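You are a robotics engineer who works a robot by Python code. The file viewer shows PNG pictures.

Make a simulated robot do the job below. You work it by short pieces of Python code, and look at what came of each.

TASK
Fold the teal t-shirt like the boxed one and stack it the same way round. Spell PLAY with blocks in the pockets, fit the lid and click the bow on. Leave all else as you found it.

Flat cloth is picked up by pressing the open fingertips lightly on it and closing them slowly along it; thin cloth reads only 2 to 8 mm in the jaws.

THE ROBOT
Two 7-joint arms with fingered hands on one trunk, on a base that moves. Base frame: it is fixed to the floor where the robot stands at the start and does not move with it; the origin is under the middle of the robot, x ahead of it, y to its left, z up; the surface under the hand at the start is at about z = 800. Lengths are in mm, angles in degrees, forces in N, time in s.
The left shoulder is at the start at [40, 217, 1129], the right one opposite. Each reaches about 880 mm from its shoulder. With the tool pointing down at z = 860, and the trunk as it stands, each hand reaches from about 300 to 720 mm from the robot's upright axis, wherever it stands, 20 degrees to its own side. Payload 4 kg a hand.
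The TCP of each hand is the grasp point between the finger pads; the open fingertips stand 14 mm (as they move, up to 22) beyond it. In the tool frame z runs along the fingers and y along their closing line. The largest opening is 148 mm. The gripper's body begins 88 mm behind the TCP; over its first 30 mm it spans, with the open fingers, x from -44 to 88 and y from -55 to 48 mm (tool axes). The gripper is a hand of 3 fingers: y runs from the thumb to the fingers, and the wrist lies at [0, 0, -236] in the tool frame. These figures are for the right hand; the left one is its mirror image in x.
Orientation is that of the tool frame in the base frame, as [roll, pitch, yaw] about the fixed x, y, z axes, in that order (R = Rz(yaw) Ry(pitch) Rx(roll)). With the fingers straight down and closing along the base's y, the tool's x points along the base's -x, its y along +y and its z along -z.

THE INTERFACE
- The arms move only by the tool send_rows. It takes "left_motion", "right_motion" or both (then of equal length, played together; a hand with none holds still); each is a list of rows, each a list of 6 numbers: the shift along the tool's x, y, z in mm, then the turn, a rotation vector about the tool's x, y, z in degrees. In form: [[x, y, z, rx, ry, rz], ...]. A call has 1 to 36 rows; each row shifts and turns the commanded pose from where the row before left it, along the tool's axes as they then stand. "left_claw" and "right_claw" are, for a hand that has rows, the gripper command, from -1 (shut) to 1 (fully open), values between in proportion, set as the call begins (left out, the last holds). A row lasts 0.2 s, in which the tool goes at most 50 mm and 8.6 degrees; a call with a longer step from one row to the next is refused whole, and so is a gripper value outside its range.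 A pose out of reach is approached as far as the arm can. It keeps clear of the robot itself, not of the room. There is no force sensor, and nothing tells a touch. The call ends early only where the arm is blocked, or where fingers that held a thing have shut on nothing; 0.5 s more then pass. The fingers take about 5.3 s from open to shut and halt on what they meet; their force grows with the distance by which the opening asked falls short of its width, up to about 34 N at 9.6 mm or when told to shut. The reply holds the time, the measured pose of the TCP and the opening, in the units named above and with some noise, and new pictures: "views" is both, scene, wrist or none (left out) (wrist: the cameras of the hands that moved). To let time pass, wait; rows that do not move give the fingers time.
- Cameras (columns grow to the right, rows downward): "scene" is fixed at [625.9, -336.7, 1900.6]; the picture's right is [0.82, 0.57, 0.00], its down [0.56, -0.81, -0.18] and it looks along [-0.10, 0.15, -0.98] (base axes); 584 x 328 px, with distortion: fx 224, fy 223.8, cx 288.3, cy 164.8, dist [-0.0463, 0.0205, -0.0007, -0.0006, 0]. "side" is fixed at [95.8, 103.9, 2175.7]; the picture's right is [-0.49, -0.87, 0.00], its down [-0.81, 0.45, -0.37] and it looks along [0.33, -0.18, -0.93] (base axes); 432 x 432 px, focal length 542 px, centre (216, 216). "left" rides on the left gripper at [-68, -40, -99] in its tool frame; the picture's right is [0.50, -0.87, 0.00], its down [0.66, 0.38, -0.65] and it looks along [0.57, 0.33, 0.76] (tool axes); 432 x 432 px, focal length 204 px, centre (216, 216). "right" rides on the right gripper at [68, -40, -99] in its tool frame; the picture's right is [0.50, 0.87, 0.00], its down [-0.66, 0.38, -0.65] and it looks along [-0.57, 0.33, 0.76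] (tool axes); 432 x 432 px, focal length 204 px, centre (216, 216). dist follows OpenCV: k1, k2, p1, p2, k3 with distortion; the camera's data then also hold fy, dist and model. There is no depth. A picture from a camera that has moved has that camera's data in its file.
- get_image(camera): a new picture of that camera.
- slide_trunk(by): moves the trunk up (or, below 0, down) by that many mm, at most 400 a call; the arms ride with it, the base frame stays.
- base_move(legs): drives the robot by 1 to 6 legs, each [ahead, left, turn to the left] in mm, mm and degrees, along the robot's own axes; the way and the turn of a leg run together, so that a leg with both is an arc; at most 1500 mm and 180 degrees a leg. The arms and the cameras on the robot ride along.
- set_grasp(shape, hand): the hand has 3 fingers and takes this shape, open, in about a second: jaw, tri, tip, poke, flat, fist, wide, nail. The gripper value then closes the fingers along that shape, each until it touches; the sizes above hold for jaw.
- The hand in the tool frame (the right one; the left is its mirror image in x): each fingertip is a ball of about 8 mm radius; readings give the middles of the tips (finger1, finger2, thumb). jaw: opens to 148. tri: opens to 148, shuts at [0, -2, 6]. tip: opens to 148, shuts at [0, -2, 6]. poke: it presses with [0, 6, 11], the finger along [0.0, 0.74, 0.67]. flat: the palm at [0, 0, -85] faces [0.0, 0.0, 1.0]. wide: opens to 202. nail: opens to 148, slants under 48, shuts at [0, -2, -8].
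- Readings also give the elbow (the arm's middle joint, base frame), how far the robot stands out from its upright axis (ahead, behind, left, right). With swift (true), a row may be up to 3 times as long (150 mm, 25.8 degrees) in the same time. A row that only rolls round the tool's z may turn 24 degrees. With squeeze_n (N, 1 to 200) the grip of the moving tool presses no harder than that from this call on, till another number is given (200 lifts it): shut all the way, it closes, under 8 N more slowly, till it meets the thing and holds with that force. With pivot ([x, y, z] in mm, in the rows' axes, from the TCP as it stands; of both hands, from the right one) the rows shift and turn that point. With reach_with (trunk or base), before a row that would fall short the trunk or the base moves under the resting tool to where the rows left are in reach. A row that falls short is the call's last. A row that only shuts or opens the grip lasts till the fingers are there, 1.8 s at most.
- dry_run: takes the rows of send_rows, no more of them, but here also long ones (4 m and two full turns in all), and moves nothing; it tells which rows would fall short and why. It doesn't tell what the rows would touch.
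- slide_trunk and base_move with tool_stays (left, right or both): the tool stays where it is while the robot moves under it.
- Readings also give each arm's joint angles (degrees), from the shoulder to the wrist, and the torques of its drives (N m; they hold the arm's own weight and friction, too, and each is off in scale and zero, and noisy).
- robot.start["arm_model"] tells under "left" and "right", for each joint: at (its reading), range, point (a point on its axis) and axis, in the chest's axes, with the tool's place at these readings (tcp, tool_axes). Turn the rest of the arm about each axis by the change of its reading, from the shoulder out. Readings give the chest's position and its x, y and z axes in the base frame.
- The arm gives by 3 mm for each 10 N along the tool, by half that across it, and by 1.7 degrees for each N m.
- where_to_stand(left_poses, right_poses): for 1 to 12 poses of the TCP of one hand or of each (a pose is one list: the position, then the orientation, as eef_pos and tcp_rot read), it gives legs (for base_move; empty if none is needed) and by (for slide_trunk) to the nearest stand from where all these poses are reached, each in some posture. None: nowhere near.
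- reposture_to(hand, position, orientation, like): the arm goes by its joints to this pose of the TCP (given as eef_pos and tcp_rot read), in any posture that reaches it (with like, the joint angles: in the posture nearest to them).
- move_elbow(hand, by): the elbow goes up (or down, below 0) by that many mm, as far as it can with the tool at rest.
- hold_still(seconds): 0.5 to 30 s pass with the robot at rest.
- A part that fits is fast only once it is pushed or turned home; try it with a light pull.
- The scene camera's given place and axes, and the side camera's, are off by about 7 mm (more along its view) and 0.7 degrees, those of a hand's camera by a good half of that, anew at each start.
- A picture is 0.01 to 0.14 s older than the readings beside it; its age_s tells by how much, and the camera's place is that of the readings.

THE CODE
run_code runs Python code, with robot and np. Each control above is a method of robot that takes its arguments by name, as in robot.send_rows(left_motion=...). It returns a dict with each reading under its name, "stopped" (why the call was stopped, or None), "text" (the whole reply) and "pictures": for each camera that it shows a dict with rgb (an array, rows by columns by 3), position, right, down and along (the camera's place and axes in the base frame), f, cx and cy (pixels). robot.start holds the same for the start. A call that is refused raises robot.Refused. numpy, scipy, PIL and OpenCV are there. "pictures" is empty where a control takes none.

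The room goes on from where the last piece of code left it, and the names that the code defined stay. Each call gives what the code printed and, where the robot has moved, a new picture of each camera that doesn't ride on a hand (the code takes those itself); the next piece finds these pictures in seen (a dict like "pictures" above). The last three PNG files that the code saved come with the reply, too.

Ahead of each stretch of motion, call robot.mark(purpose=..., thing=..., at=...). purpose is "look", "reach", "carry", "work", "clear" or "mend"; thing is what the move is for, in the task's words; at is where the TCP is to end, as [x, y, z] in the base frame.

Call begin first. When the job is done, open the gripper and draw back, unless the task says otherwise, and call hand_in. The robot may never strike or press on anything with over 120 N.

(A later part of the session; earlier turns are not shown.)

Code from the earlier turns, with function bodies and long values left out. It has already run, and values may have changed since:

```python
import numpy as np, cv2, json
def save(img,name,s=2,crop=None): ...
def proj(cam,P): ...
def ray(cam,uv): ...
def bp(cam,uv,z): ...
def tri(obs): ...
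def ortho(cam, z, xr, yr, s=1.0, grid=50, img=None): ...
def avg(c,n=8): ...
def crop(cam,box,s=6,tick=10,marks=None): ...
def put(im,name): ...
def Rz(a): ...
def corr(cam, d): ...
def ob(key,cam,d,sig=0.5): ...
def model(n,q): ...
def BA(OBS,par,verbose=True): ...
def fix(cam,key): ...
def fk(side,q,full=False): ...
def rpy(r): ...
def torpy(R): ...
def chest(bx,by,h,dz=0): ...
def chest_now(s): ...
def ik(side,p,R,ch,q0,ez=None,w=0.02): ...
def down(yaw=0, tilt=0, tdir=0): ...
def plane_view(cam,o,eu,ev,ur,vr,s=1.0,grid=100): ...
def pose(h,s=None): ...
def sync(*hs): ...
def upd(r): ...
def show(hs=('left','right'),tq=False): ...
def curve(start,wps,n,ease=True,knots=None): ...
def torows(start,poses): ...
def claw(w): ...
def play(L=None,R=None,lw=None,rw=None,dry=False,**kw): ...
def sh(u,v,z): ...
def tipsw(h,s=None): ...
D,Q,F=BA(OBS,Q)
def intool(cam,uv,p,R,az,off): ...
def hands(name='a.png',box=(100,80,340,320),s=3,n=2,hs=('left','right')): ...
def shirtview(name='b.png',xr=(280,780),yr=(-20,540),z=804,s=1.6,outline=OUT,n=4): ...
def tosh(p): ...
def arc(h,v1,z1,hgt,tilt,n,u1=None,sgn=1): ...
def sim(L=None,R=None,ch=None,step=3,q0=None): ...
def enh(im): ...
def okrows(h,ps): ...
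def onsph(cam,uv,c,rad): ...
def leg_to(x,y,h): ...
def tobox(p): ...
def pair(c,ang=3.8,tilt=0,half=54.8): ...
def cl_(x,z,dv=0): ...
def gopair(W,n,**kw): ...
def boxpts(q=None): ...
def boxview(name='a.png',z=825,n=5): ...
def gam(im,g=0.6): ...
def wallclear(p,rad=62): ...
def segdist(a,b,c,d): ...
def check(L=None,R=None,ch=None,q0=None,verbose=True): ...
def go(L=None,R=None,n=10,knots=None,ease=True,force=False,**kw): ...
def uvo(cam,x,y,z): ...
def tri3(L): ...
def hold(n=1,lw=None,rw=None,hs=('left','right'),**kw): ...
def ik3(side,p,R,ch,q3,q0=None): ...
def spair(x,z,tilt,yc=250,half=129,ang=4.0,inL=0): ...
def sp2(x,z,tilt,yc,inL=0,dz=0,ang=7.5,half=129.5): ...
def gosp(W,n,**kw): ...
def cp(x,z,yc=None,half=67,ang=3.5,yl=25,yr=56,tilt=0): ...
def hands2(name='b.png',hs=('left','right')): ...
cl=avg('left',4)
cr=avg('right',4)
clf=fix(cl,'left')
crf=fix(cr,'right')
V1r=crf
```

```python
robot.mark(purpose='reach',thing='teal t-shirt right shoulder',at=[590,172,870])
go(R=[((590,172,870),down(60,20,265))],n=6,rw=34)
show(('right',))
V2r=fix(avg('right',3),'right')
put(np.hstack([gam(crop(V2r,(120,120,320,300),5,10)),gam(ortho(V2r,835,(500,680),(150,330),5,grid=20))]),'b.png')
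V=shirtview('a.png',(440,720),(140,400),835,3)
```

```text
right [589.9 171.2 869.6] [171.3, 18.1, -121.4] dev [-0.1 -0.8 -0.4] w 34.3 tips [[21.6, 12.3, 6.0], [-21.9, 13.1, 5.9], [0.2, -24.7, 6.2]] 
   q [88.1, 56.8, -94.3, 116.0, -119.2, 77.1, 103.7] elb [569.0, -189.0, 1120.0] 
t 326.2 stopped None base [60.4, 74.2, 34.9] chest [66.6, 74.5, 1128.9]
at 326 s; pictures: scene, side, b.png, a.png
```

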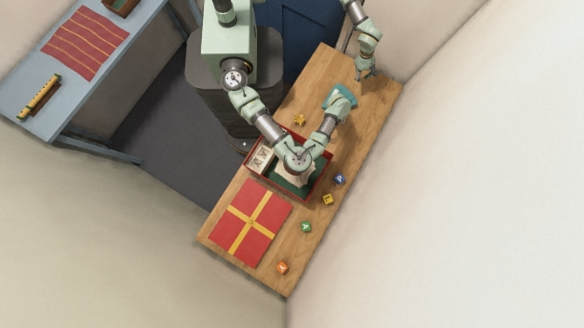

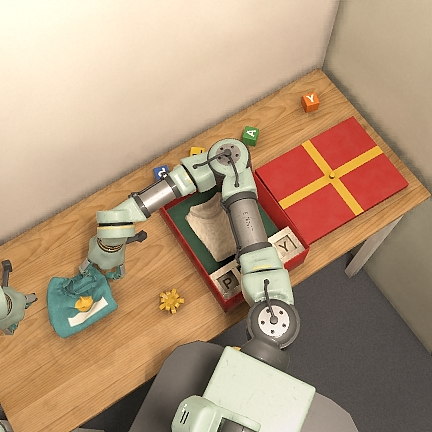

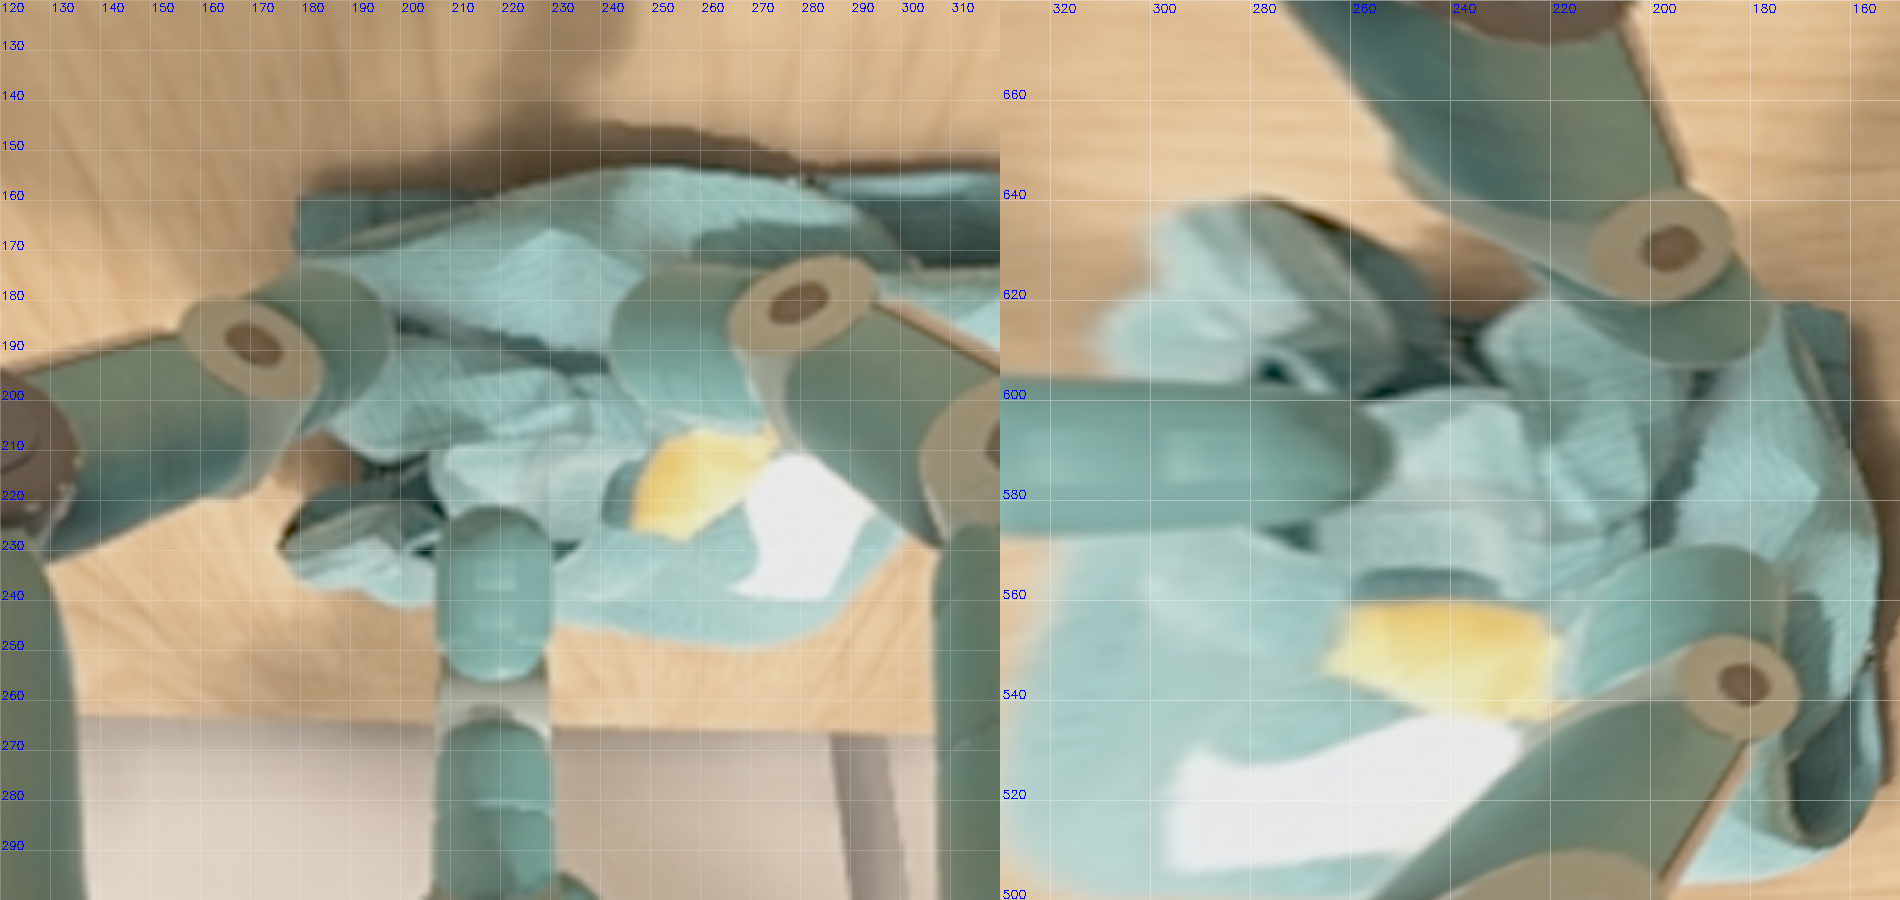

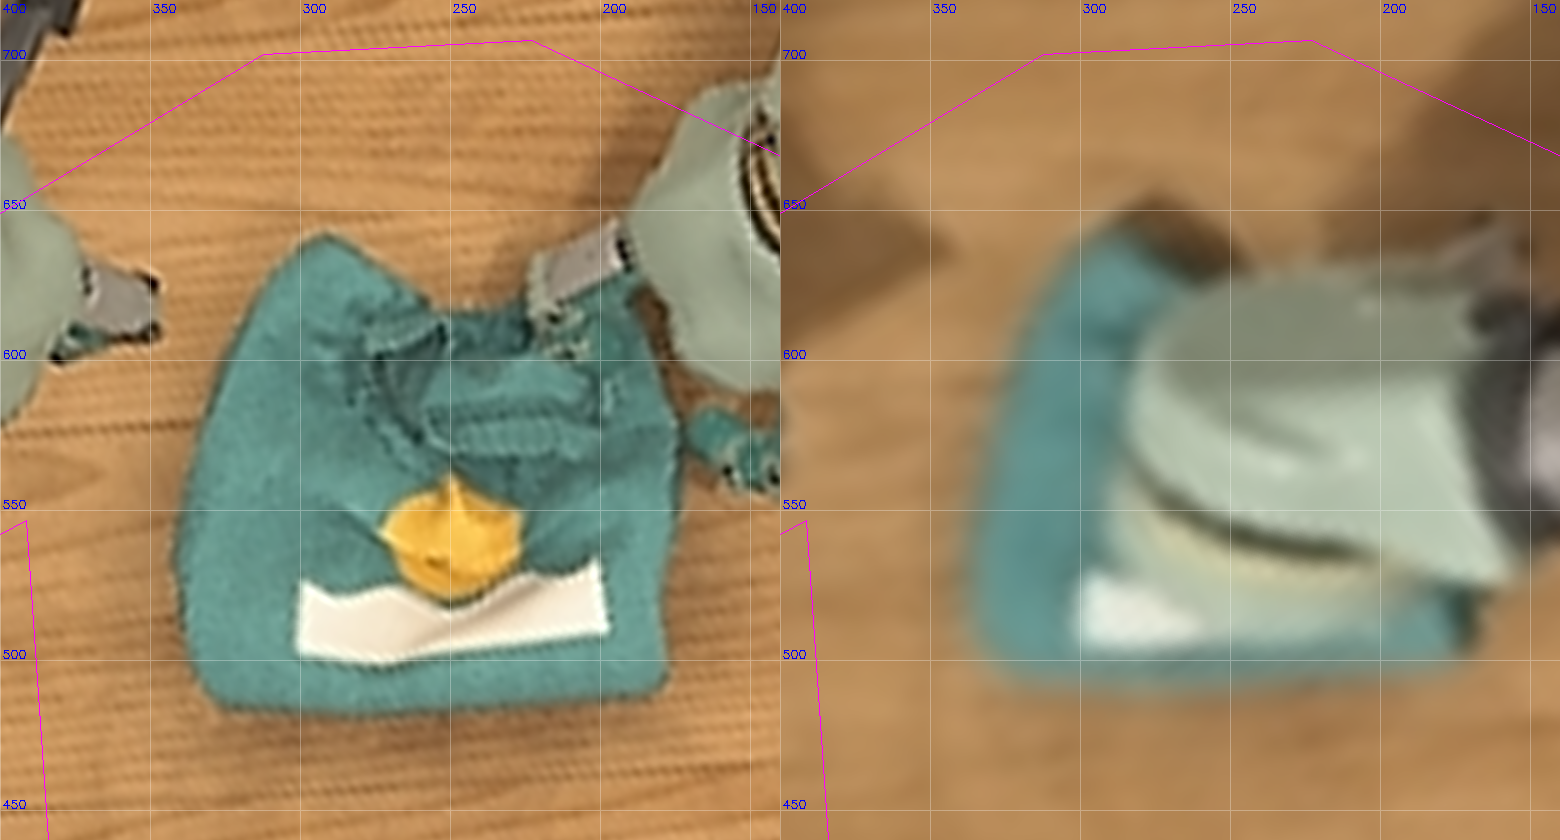

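```python
for nm,a,b in [('flap tip',(203,163),(233,197)),('flap edge',(190,149),(216,190)),('seam pt',(192,167),(217,203)),('loop',(157,165),(192,211)),('band',(200,198),(243,212)),('sun r',(218,195),(252,207)),('side bulge',(225,134),(247,154))]:
    print(nm,tri([(V1r,a),(V2r,b)]))
print('band edge side',tri3([(V['side'],(568,235,835)),(V2r,(566,242,835))]))
print('flap tip side',tri3([(V['side'],(582,198,835)),(V2r,(577,203,835))]))
put(np.hstack([gam(crop(V1r,(140,110,260,230),7,10)),gam(crop(V2r,(160,140,280,260),7,10))]),'b.png')
```

```text
flap tip (array([578.417622  , 194.85624074, 841.98639059]), [0.2, 0.2])
flap edge (array([593.1711083 , 190.44069039, 838.92259514]), [1.0, 1.0])
seam pt (array([588.71278242, 204.846372  , 841.25014402]), [2.6, 2.6])
loop (array([615.63481036, 220.45275198, 841.59529047]), [1.2, 1.2])
band (array([565.105204  , 242.64336447, 827.80729844]), [0.9, 0.9])
sun r (array([554.06902474, 226.84784651, 830.43971914]), [3.2, 3.2])
side bulge (array([571.15781007, 170.32958597, 819.56412528]), [2.1, 2.1])
band edge side (array([566.8, 234.7, 839. ]), [0.1, 0.1])
flap tip side (array([578.8, 197.2, 839.9]), [1.4, 1.4])
at 326 s; pictures: b.png
```

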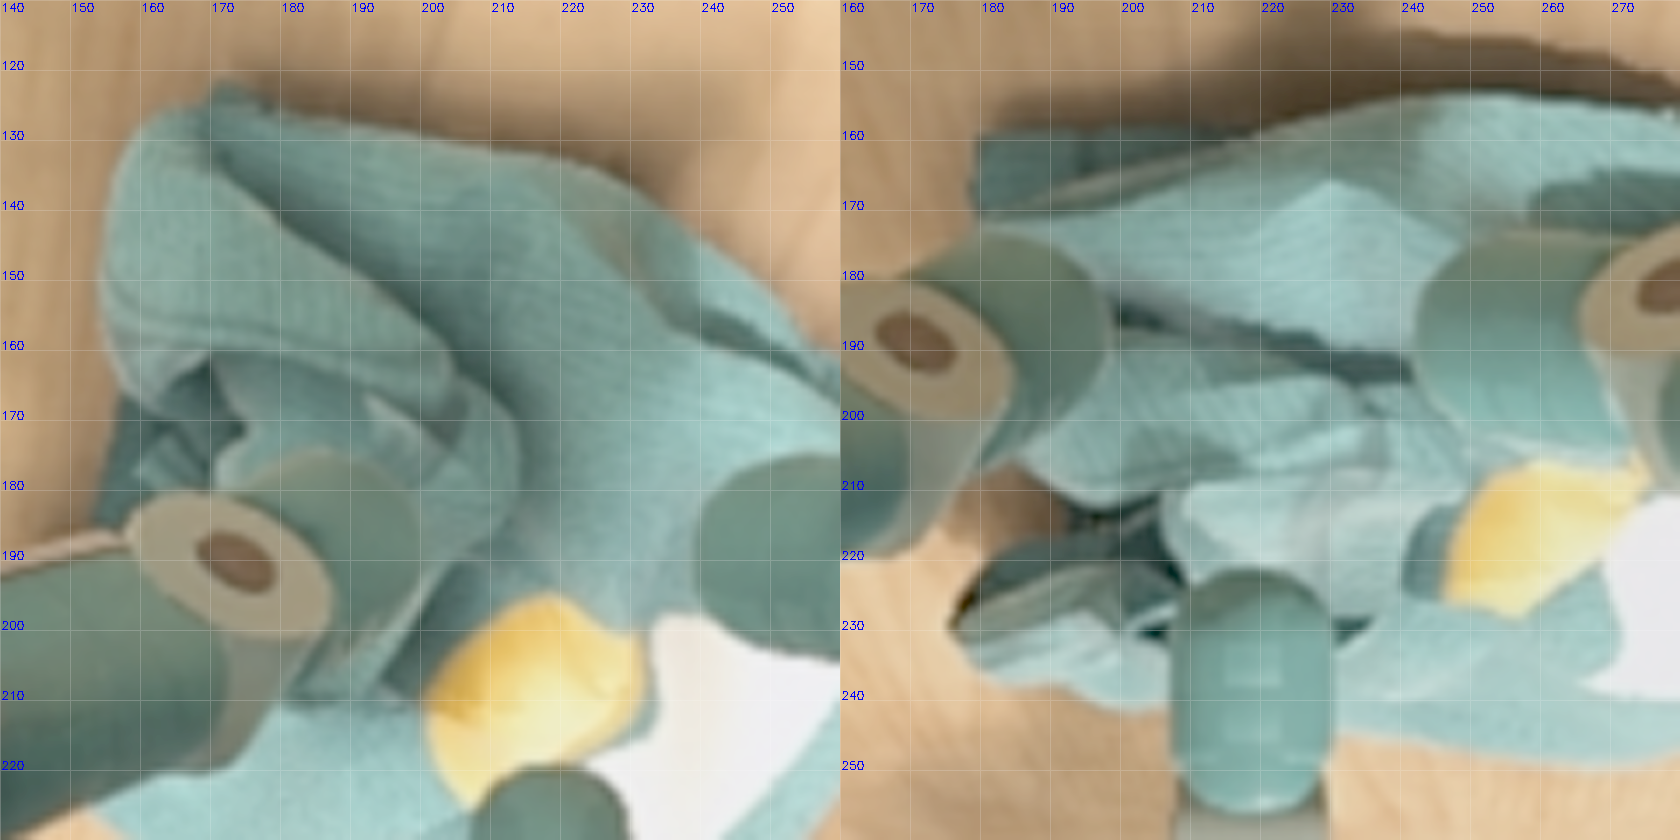

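```python
Rf=down(48,30,258)
C=np.array([588,202,840.5]); T=C-6*Rf[:,2]
u=np.array([np.cos(np.radians(78)),np.sin(np.radians(78)),0])
print(T)
go(R=[(T-26*u+[0,0,3],Rf),(T,Rf)],n=8,dry=True)
robot.mark(purpose='reach',thing='teal t-shirt right shoulder',at=T.tolist())
go(R=[(T-26*u+[0,0,3],Rf),(T,Rf)],n=8,rw=30)
show(('right',)); print(tipsw('right'))
pl,pr=hands2()
```

```text
[587.37626493 199.0655572  845.69615242]
check: wall 204 arm-arm 199 err 0.0 elbow z 1084 joint margin 23 {'left': ([105, 1, -118, 67, -91, 73, -85], [273, 462, 1211]), 'right': ([78, 57, -90, 118, -129, 66, 125], [565, -194, 1084])}
DRY every row is in reach
right fingertips at the last pose, as now bent (base frame): [[564.0, 196.0, 833.0], [592.0, 224.0, 852.0], [606.0, 188.0, 834.0]]
right [586.9 199.8 845.3] [164.0, 25.6, -135.6] dev [-0.5  0.7 -0.4] w 28.0 tips [[19.3, 10.4, 5.9], [-19.6, 10.8, 5.7], [-0.3, -23.2, 5.5]] 
   q [78.1, 57.3, -89.7, 119.2, -130.2, 66.5, 125.1] elb [564.0, -194.0, 1084.0] 
t 328.9 stopped None base [60.4, 74.2, 34.9] chest [66.6, 74.6, 1128.9]
[[567.19777026 196.77462772 834.43127119]
 [591.93854893 221.46359563 851.51221773]
 [605.24229506 188.67034496 834.89466527]]
at 330 s; pictures: scene, side, b.png
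```

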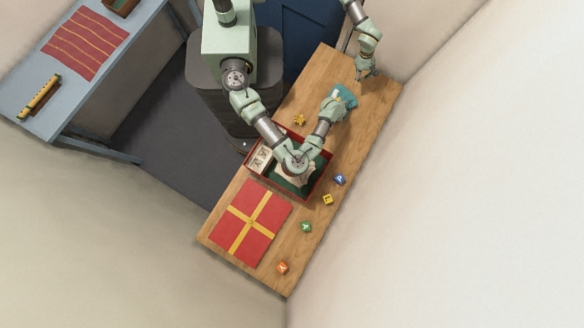

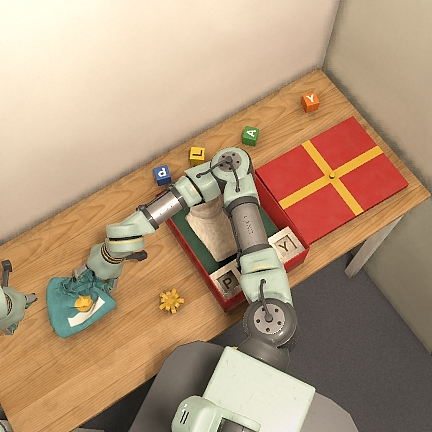

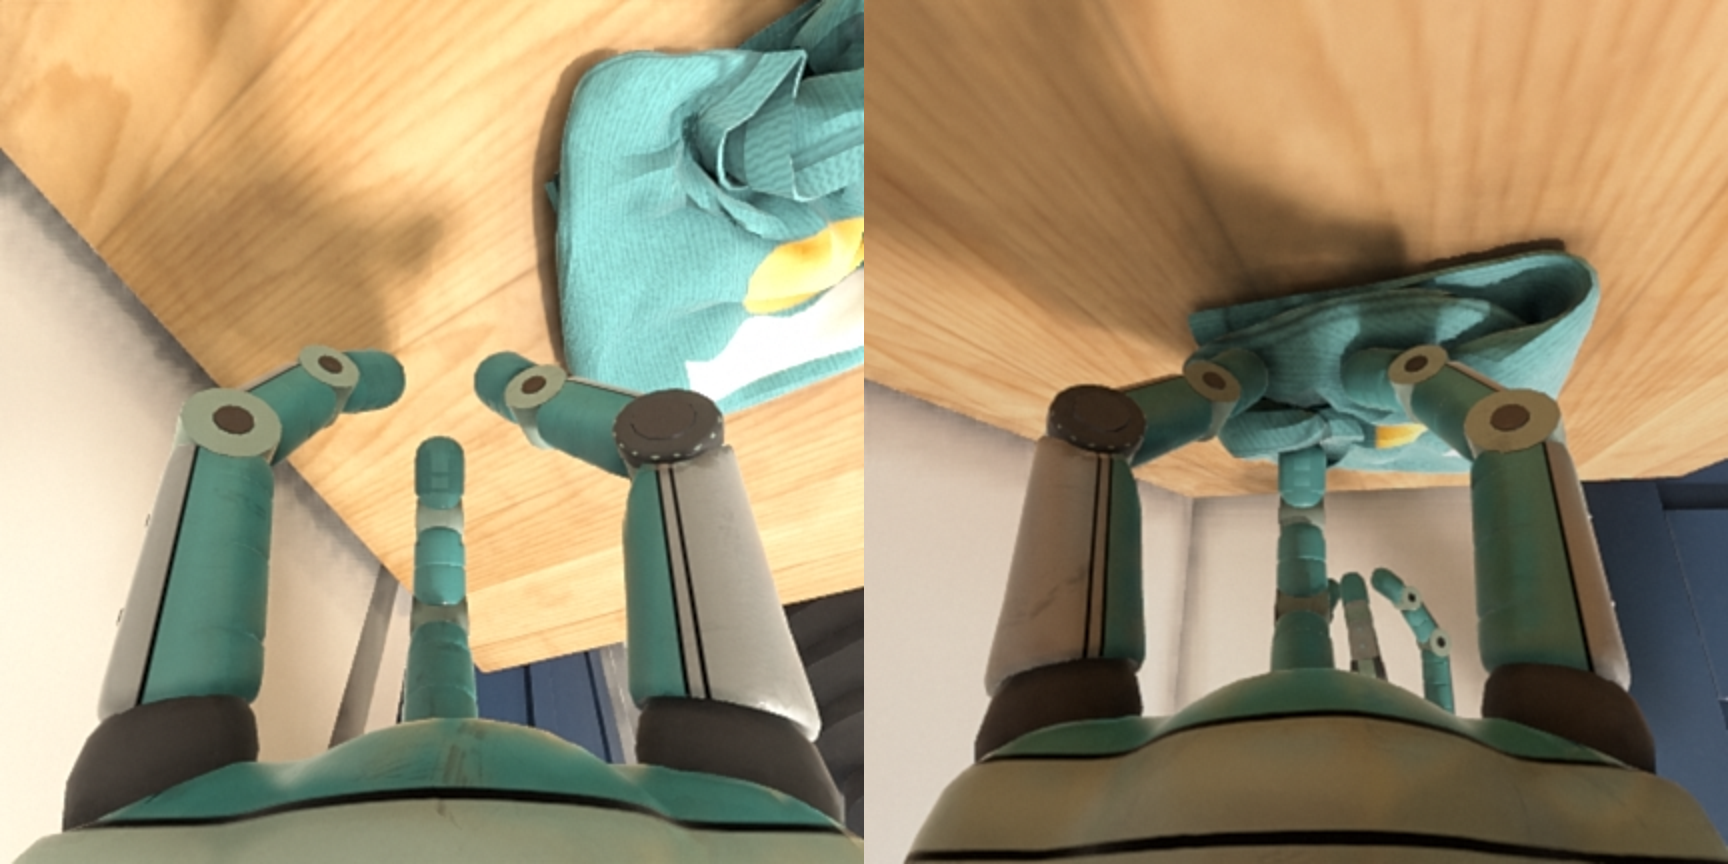

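```python
V3r=fix(avg('right',3),'right')
put(gam(crop(V3r,(150,115,330,250),8,10)),'b.png')
for nm,a,b in [('flap tip',(233,197),(231,213)),('loop',(192,211),(188,226)),('sun r',(252,207),(258,212))]:
    print(nm,tri([(V2r,a),(V3r,b)]))
```

```text
flap tip (array([577.70908147, 180.86416486, 853.00114454]), [1.9, 1.9])
loop (array([610.80386042, 205.935762  , 851.16011319]), [1.7, 1.7])
sun r (array([561.7823785 , 201.60804775, 846.91048632]), [0.2, 0.2])
at 331 s; pictures: b.png
```

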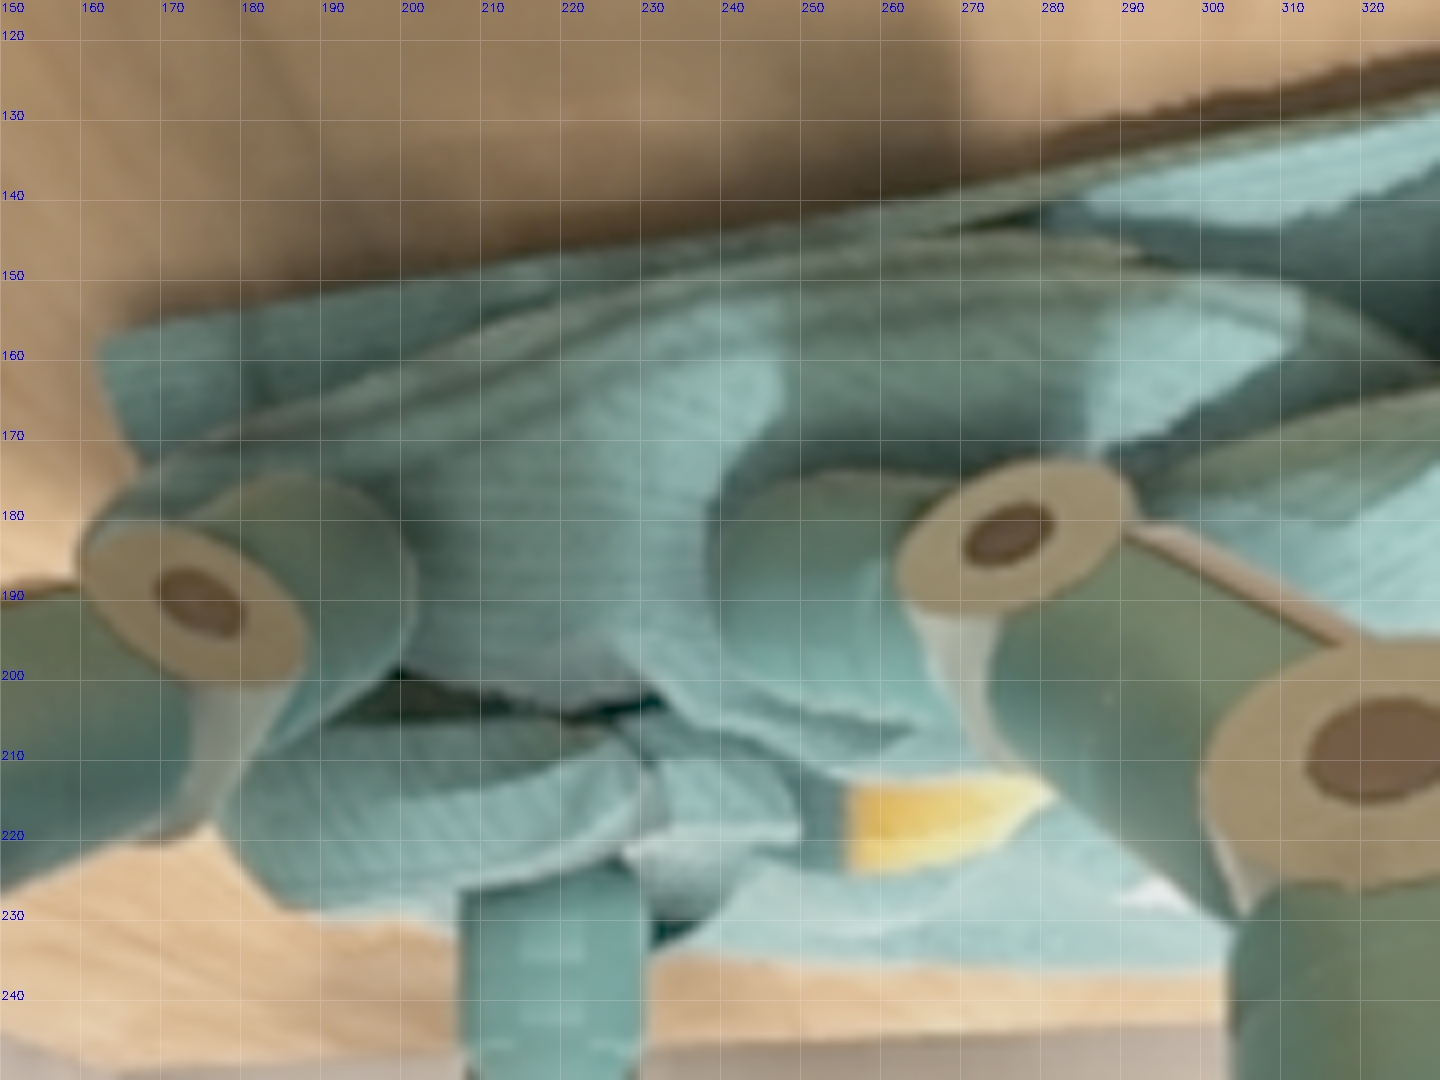

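```python
T2=T+5*u+[0,0,6]
robot.mark(purpose='reach',thing='teal t-shirt right shoulder',at=T2.tolist())
go(R=[(T2,Rf)],n=2,rw=22,ease=False)
hold(1,rw=0,hs=('right',),squeeze_n=8)
show(('right',)); print(tipsw('right'))
V4r=fix(avg('right',3),'right')
put(gam(crop(V4r,(150,115,330,250),8,10)),'b.png')
```

```text
right [587.9 204.  851.2] [164.0, 25.6, -135.6] dev [-0.5  0.  -0.5] w 15.4 tips [[7.9, 4.3, 3.1], [-8.0, 3.8, 3.0], [0.2, -9.9, 2.4]] 
   q [78.8, 56.7, -89.4, 118.8, -129.7, 67.3, 124.9] elb [565.0, -190.0, 1086.0] 
t 332.5 stopped None base [60.4, 74.2, 34.9] chest [66.6, 74.6, 1128.9]
[[579.8739433  203.12153877 846.16803024]
 [590.48730121 212.80362049 853.00059398]
 [595.5212557  199.06958347 846.57210044]]
at 335 s; pictures: scene, side, b.png
```

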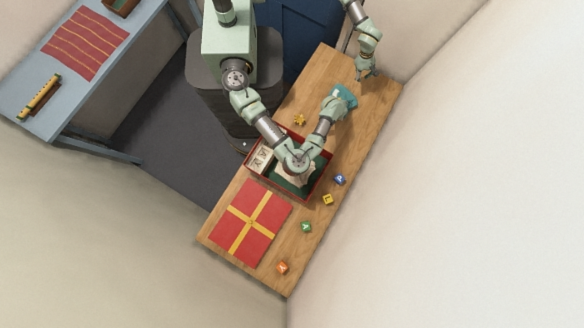

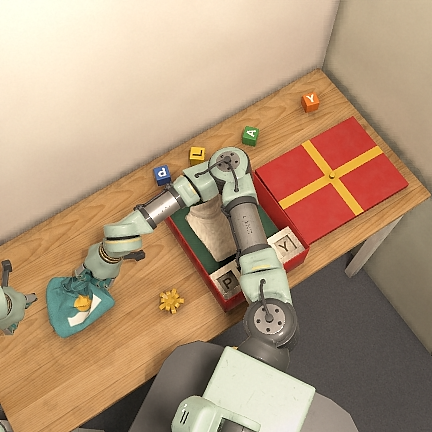

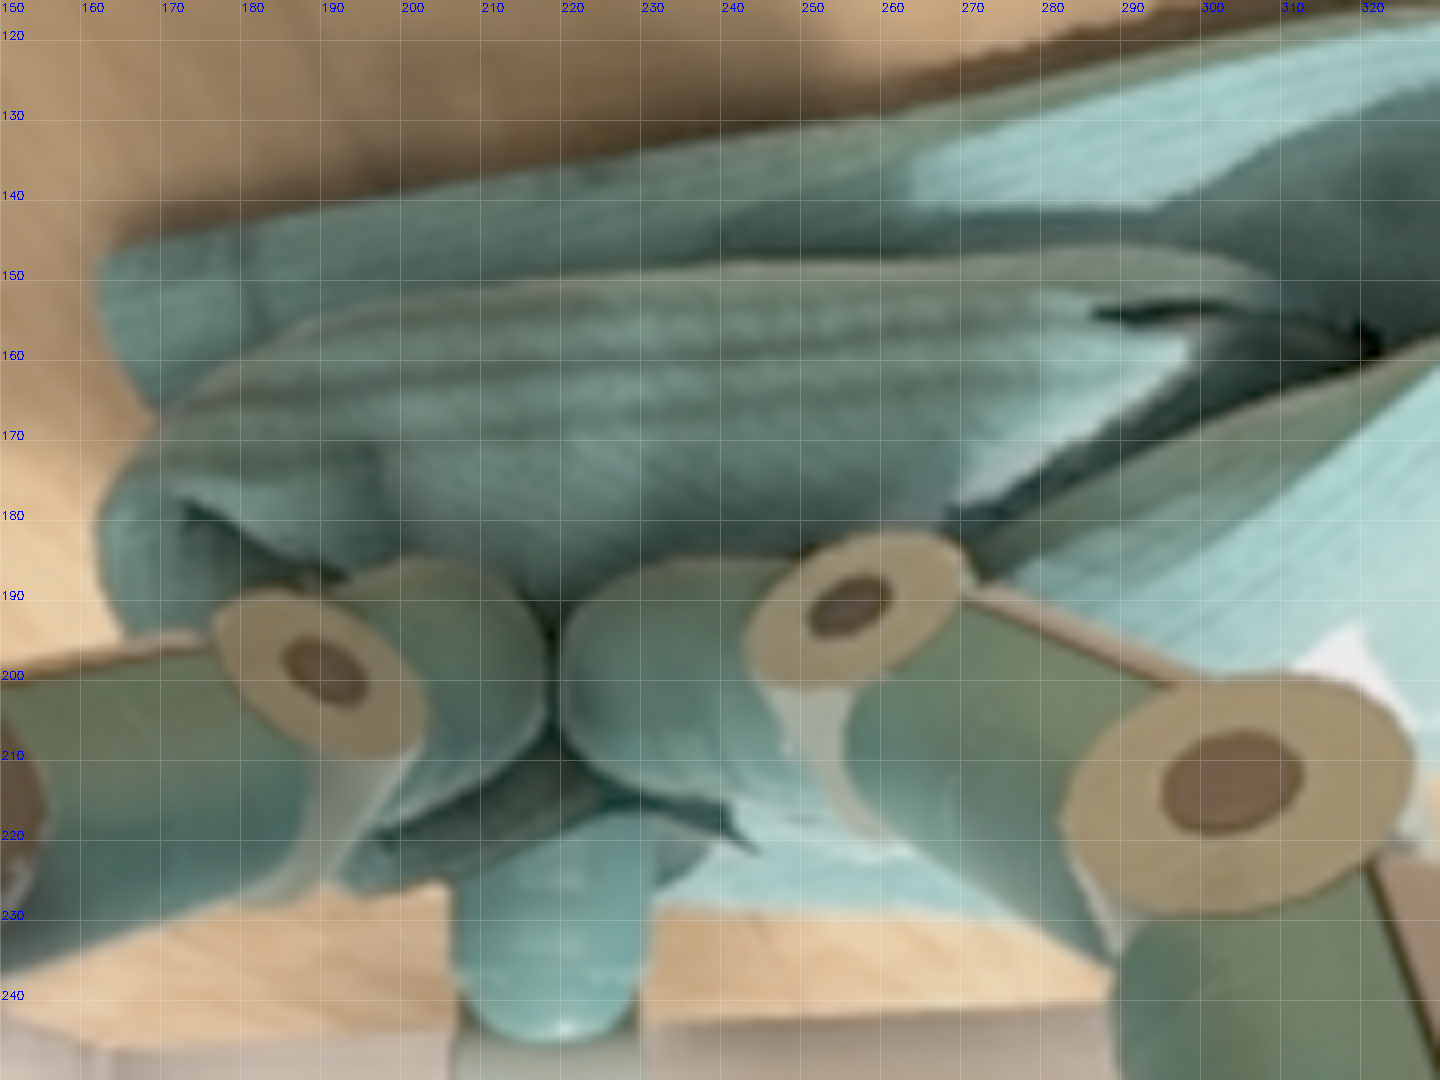

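```python
pl,pr=hands2()
V=shirtview('a.png',(440,720),(140,400),835,3)
show(('right',))
```

```text
right [587.9 204.  851.2] [164.0, 25.6, -135.6] dev [-0.5  0.  -0.5] w 15.4 tips [[7.9, 4.3, 3.1], [-8.0, 3.8, 3.0], [0.2, -9.9, 2.4]] 
   q [78.8, 56.7, -89.4, 118.8, -129.7, 67.3, 124.9] elb [565.0, -190.0, 1086.0] 
t 332.5 stopped None base [60.4, 74.2, 34.9] chest [66.6, 74.6, 1128.9]
at 335 s; pictures: b.png, a.png
```

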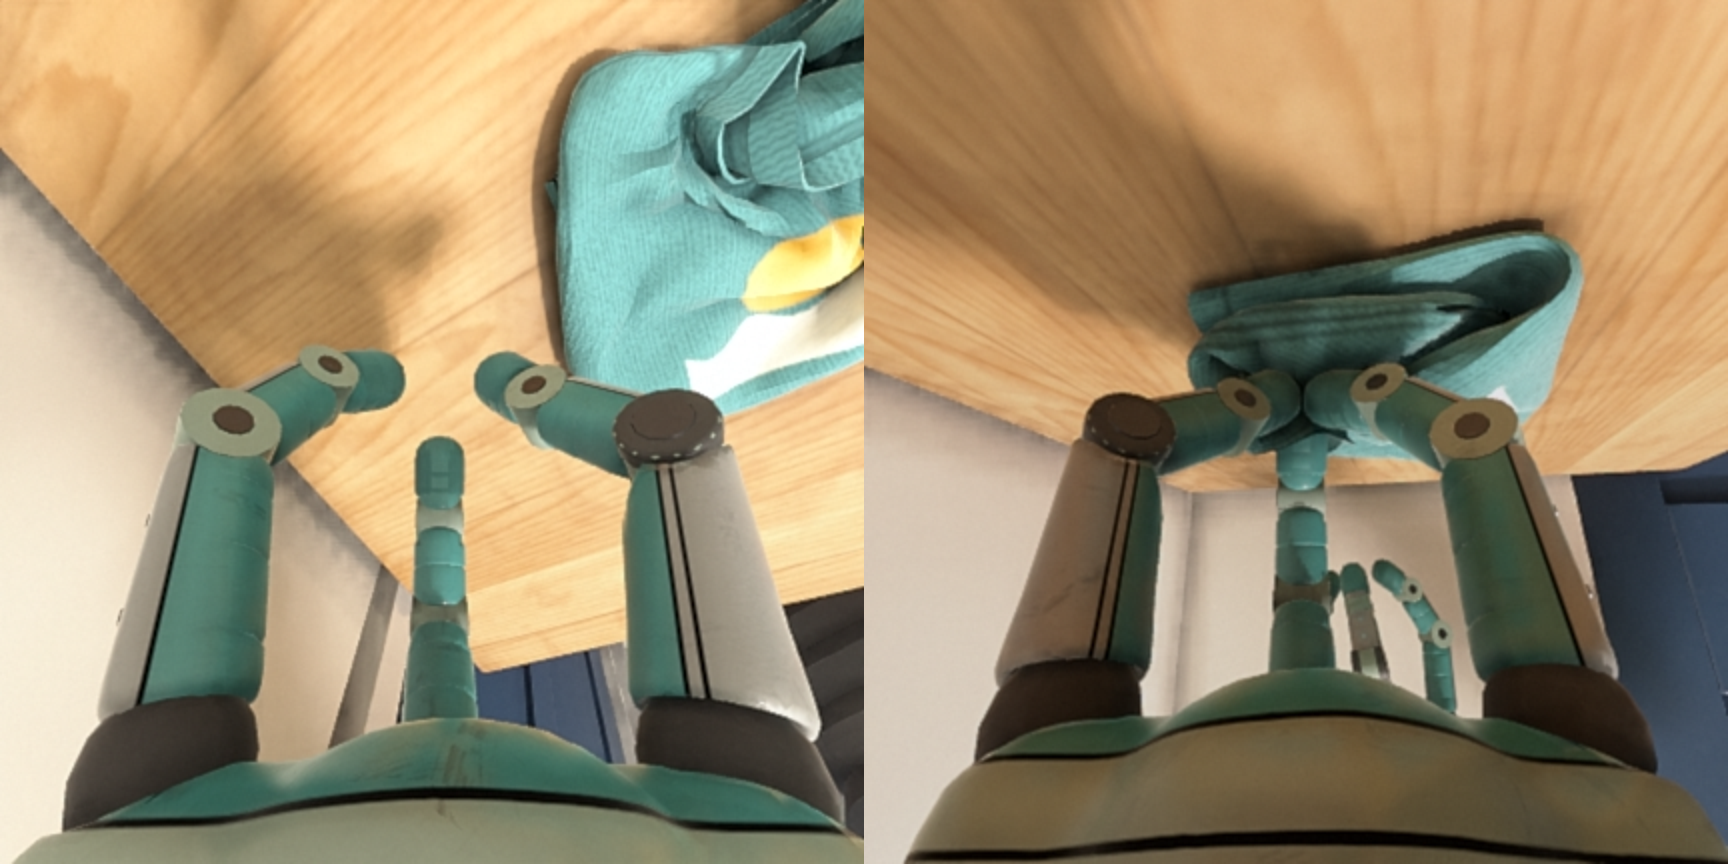

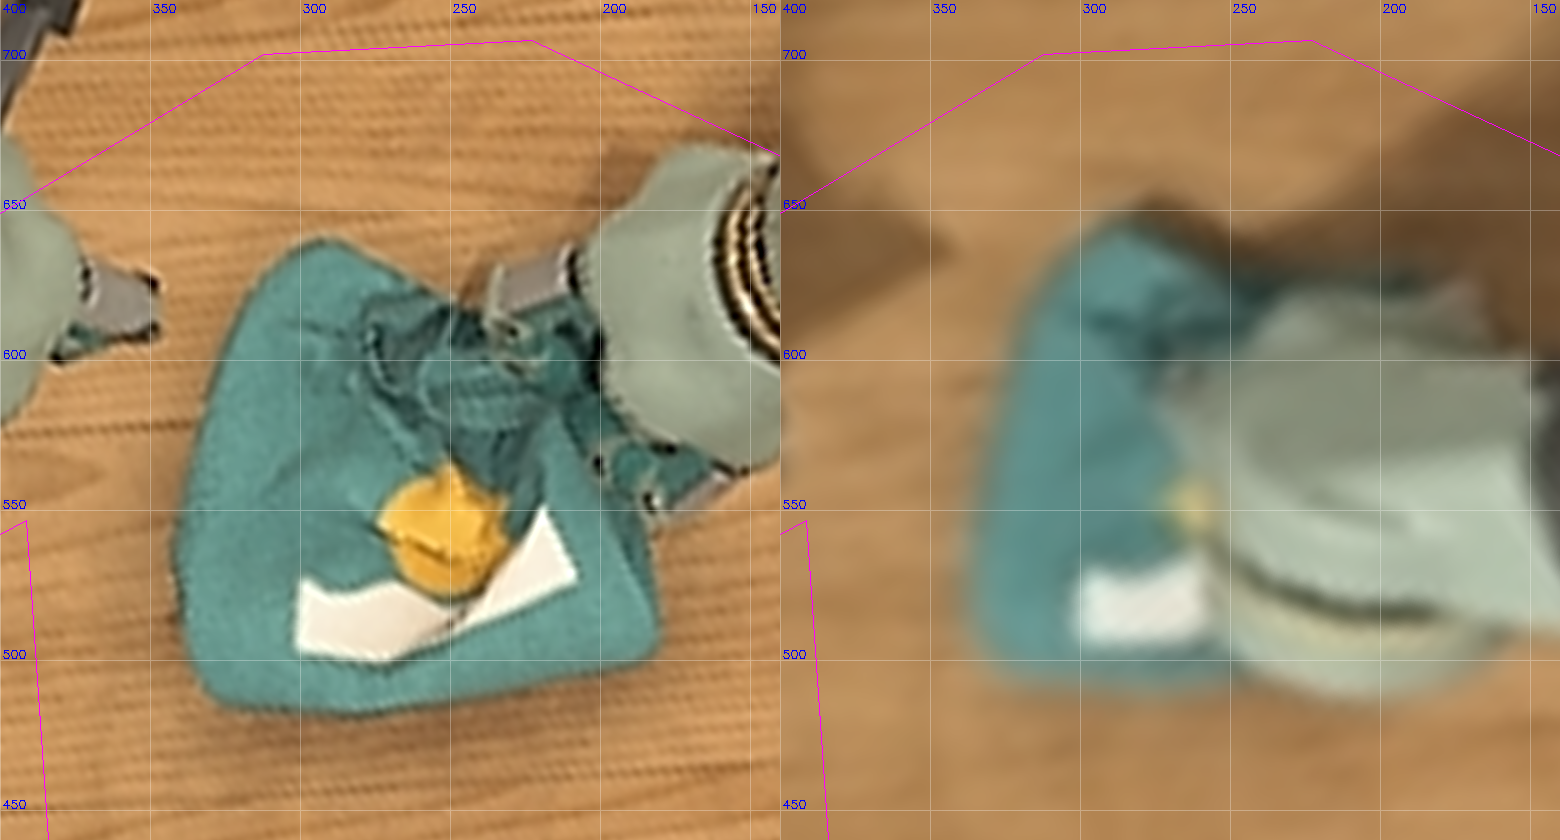

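```python
robot.mark(purpose='mend',thing='teal t-shirt right shoulder',at=(T2+[0,0,3]).tolist())
go(R=[(T2+[0,0,3],Rf)],n=2,rw=22,ease=False)
hold(2,rw=22,hs=('right',))
show(('right',)); print(tipsw('right'))
V4r=fix(avg('right',3),'right')
put(gam(crop(V4r,(150,115,330,250),8,10)),'b.png')
V=shirtview('a.png',(440,720),(140,400),835,3)
```

```text
right [587.4 205.  854.2] [164.0, 25.6, -135.6] dev [-1.   1.  -0.5] w 21.1 tips [[16.3, 8.8, 6.0], [-16.1, 9.7, 6.2], [-0.4, -19.0, 6.2]] 
   q [79.2, 56.6, -89.2, 118.9, -129.5, 67.7, 124.9] elb [566.0, -190.0, 1088.0] 
t 336.1 stopped None base [60.4, 74.2, 34.9] chest [66.6, 74.6, 1128.9]
[[570.85340852 202.95077342 844.14311276]
 [591.0687458  224.03512532 858.19303247]
 [602.69731864 196.80927736 844.27507658]]
at 336 s; pictures: scene, side, b.png, a.png
```

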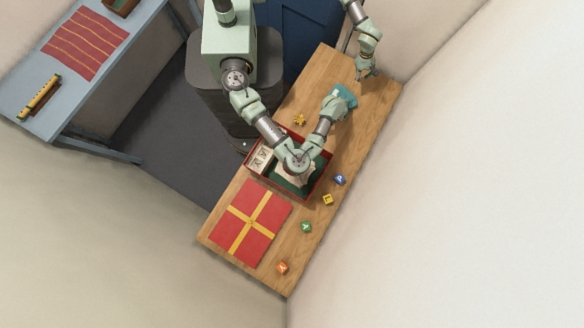

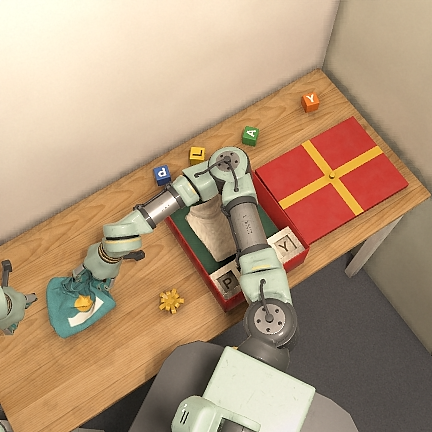

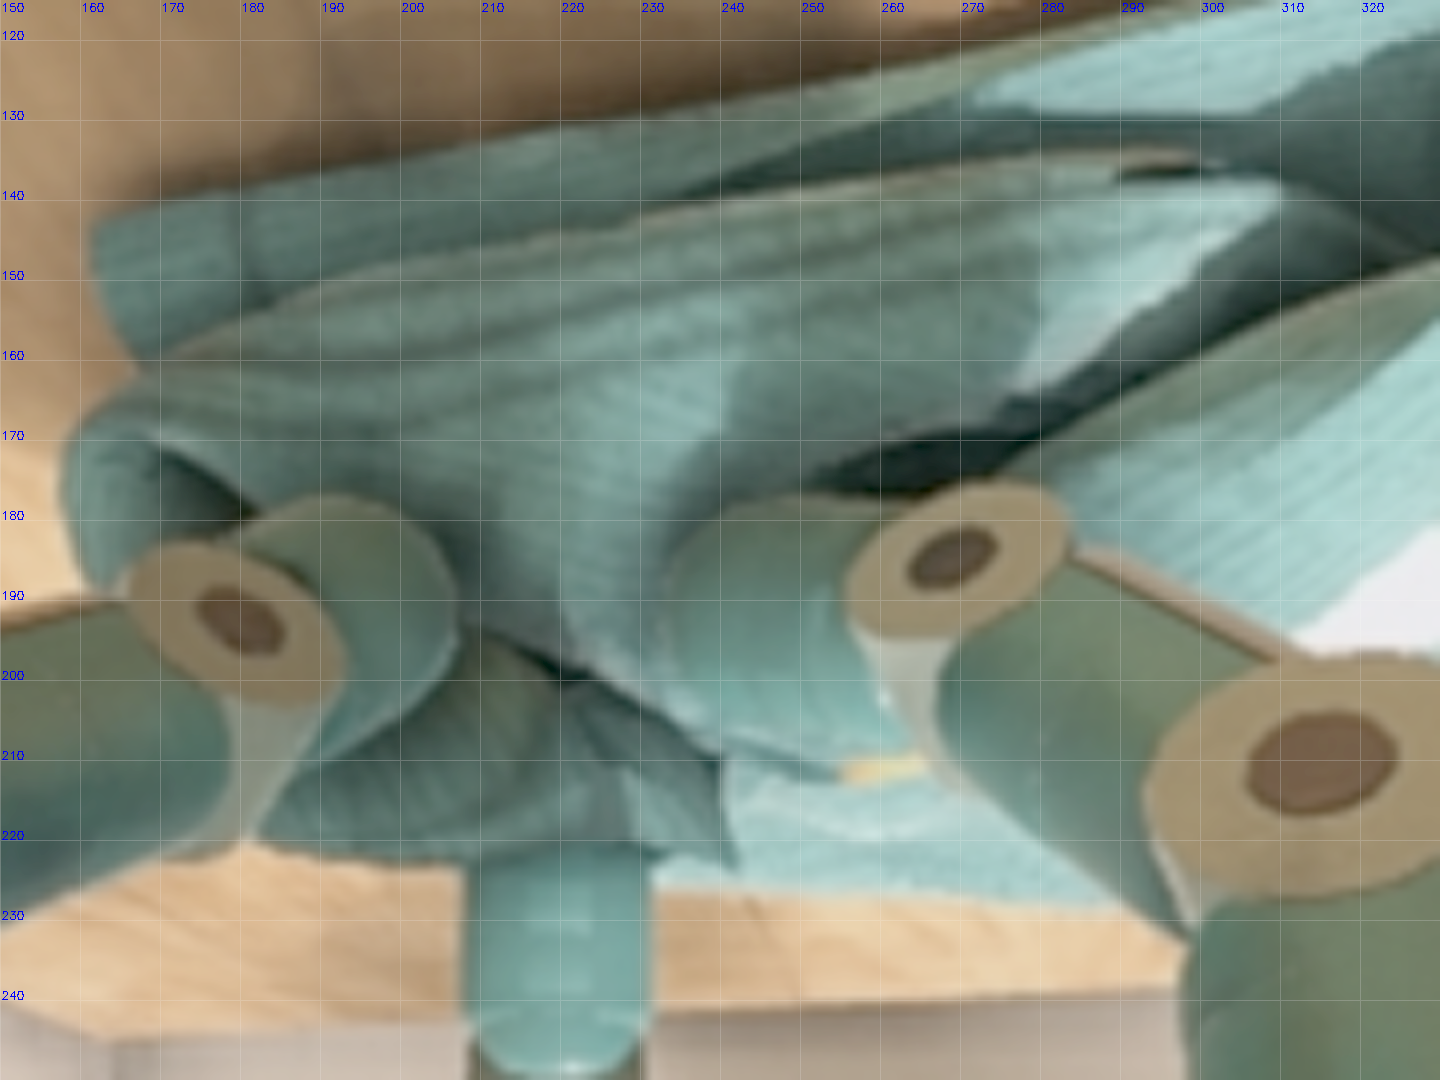

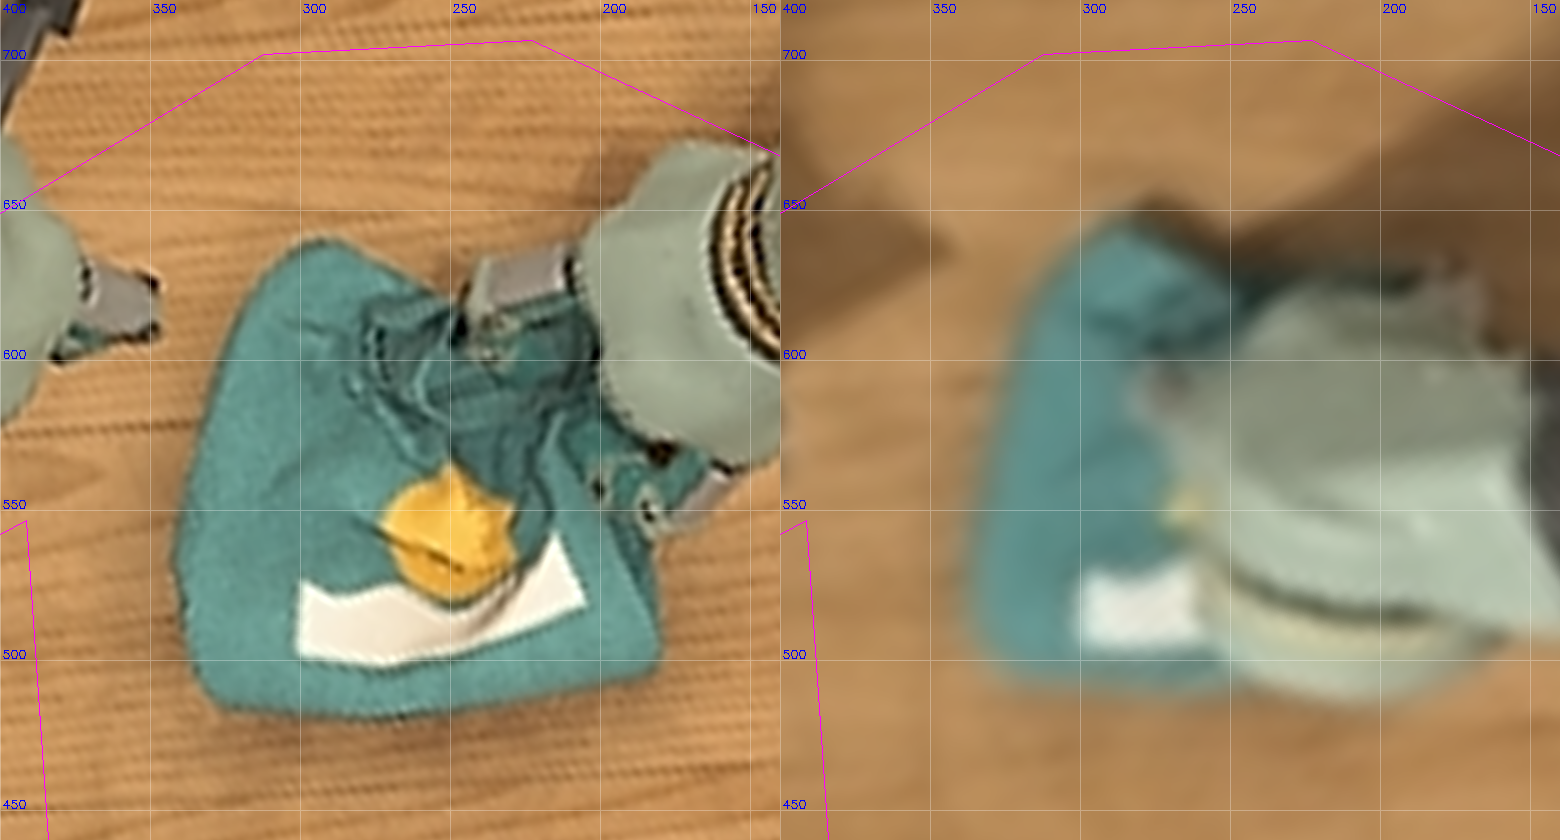

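```python
T3=T2+[9,2,11]
robot.mark(purpose='work',thing='teal t-shirt right shoulder',at=T3.tolist())
go(R=[(T3,Rf)],n=3,rw=22)
show(('right',)); print(tipsw('right'))
V4r=fix(avg('right',3),'right')
put(gam(crop(V4r,(150,115,330,250),8,10)),'b.png')
V=shirtview('a.png',(440,720),(140,400),835,3)
```

```text
right [596.6 206.2 861.5] [164.0, 25.5, -135.6] dev [-0.8  0.2 -1.2] w 21.1 tips [[16.3, 8.8, 6.0], [-16.1, 9.7, 6.2], [-0.4, -19.0, 6.2]] 
   q [81.9, 56.6, -90.8, 117.3, -126.6, 67.1, 123.3] elb [567.0, -188.0, 1095.0] 
t 337.1 stopped None base [60.4, 74.2, 34.9] chest [66.6, 74.7, 1126.8]
[[580.04088212 204.13850665 851.4662639 ]
 [600.27370772 225.2399844  865.4652069 ]
 [611.88493671 197.99715207 851.56601814]]
at 337 s; pictures: scene, side, b.png, a.png
```

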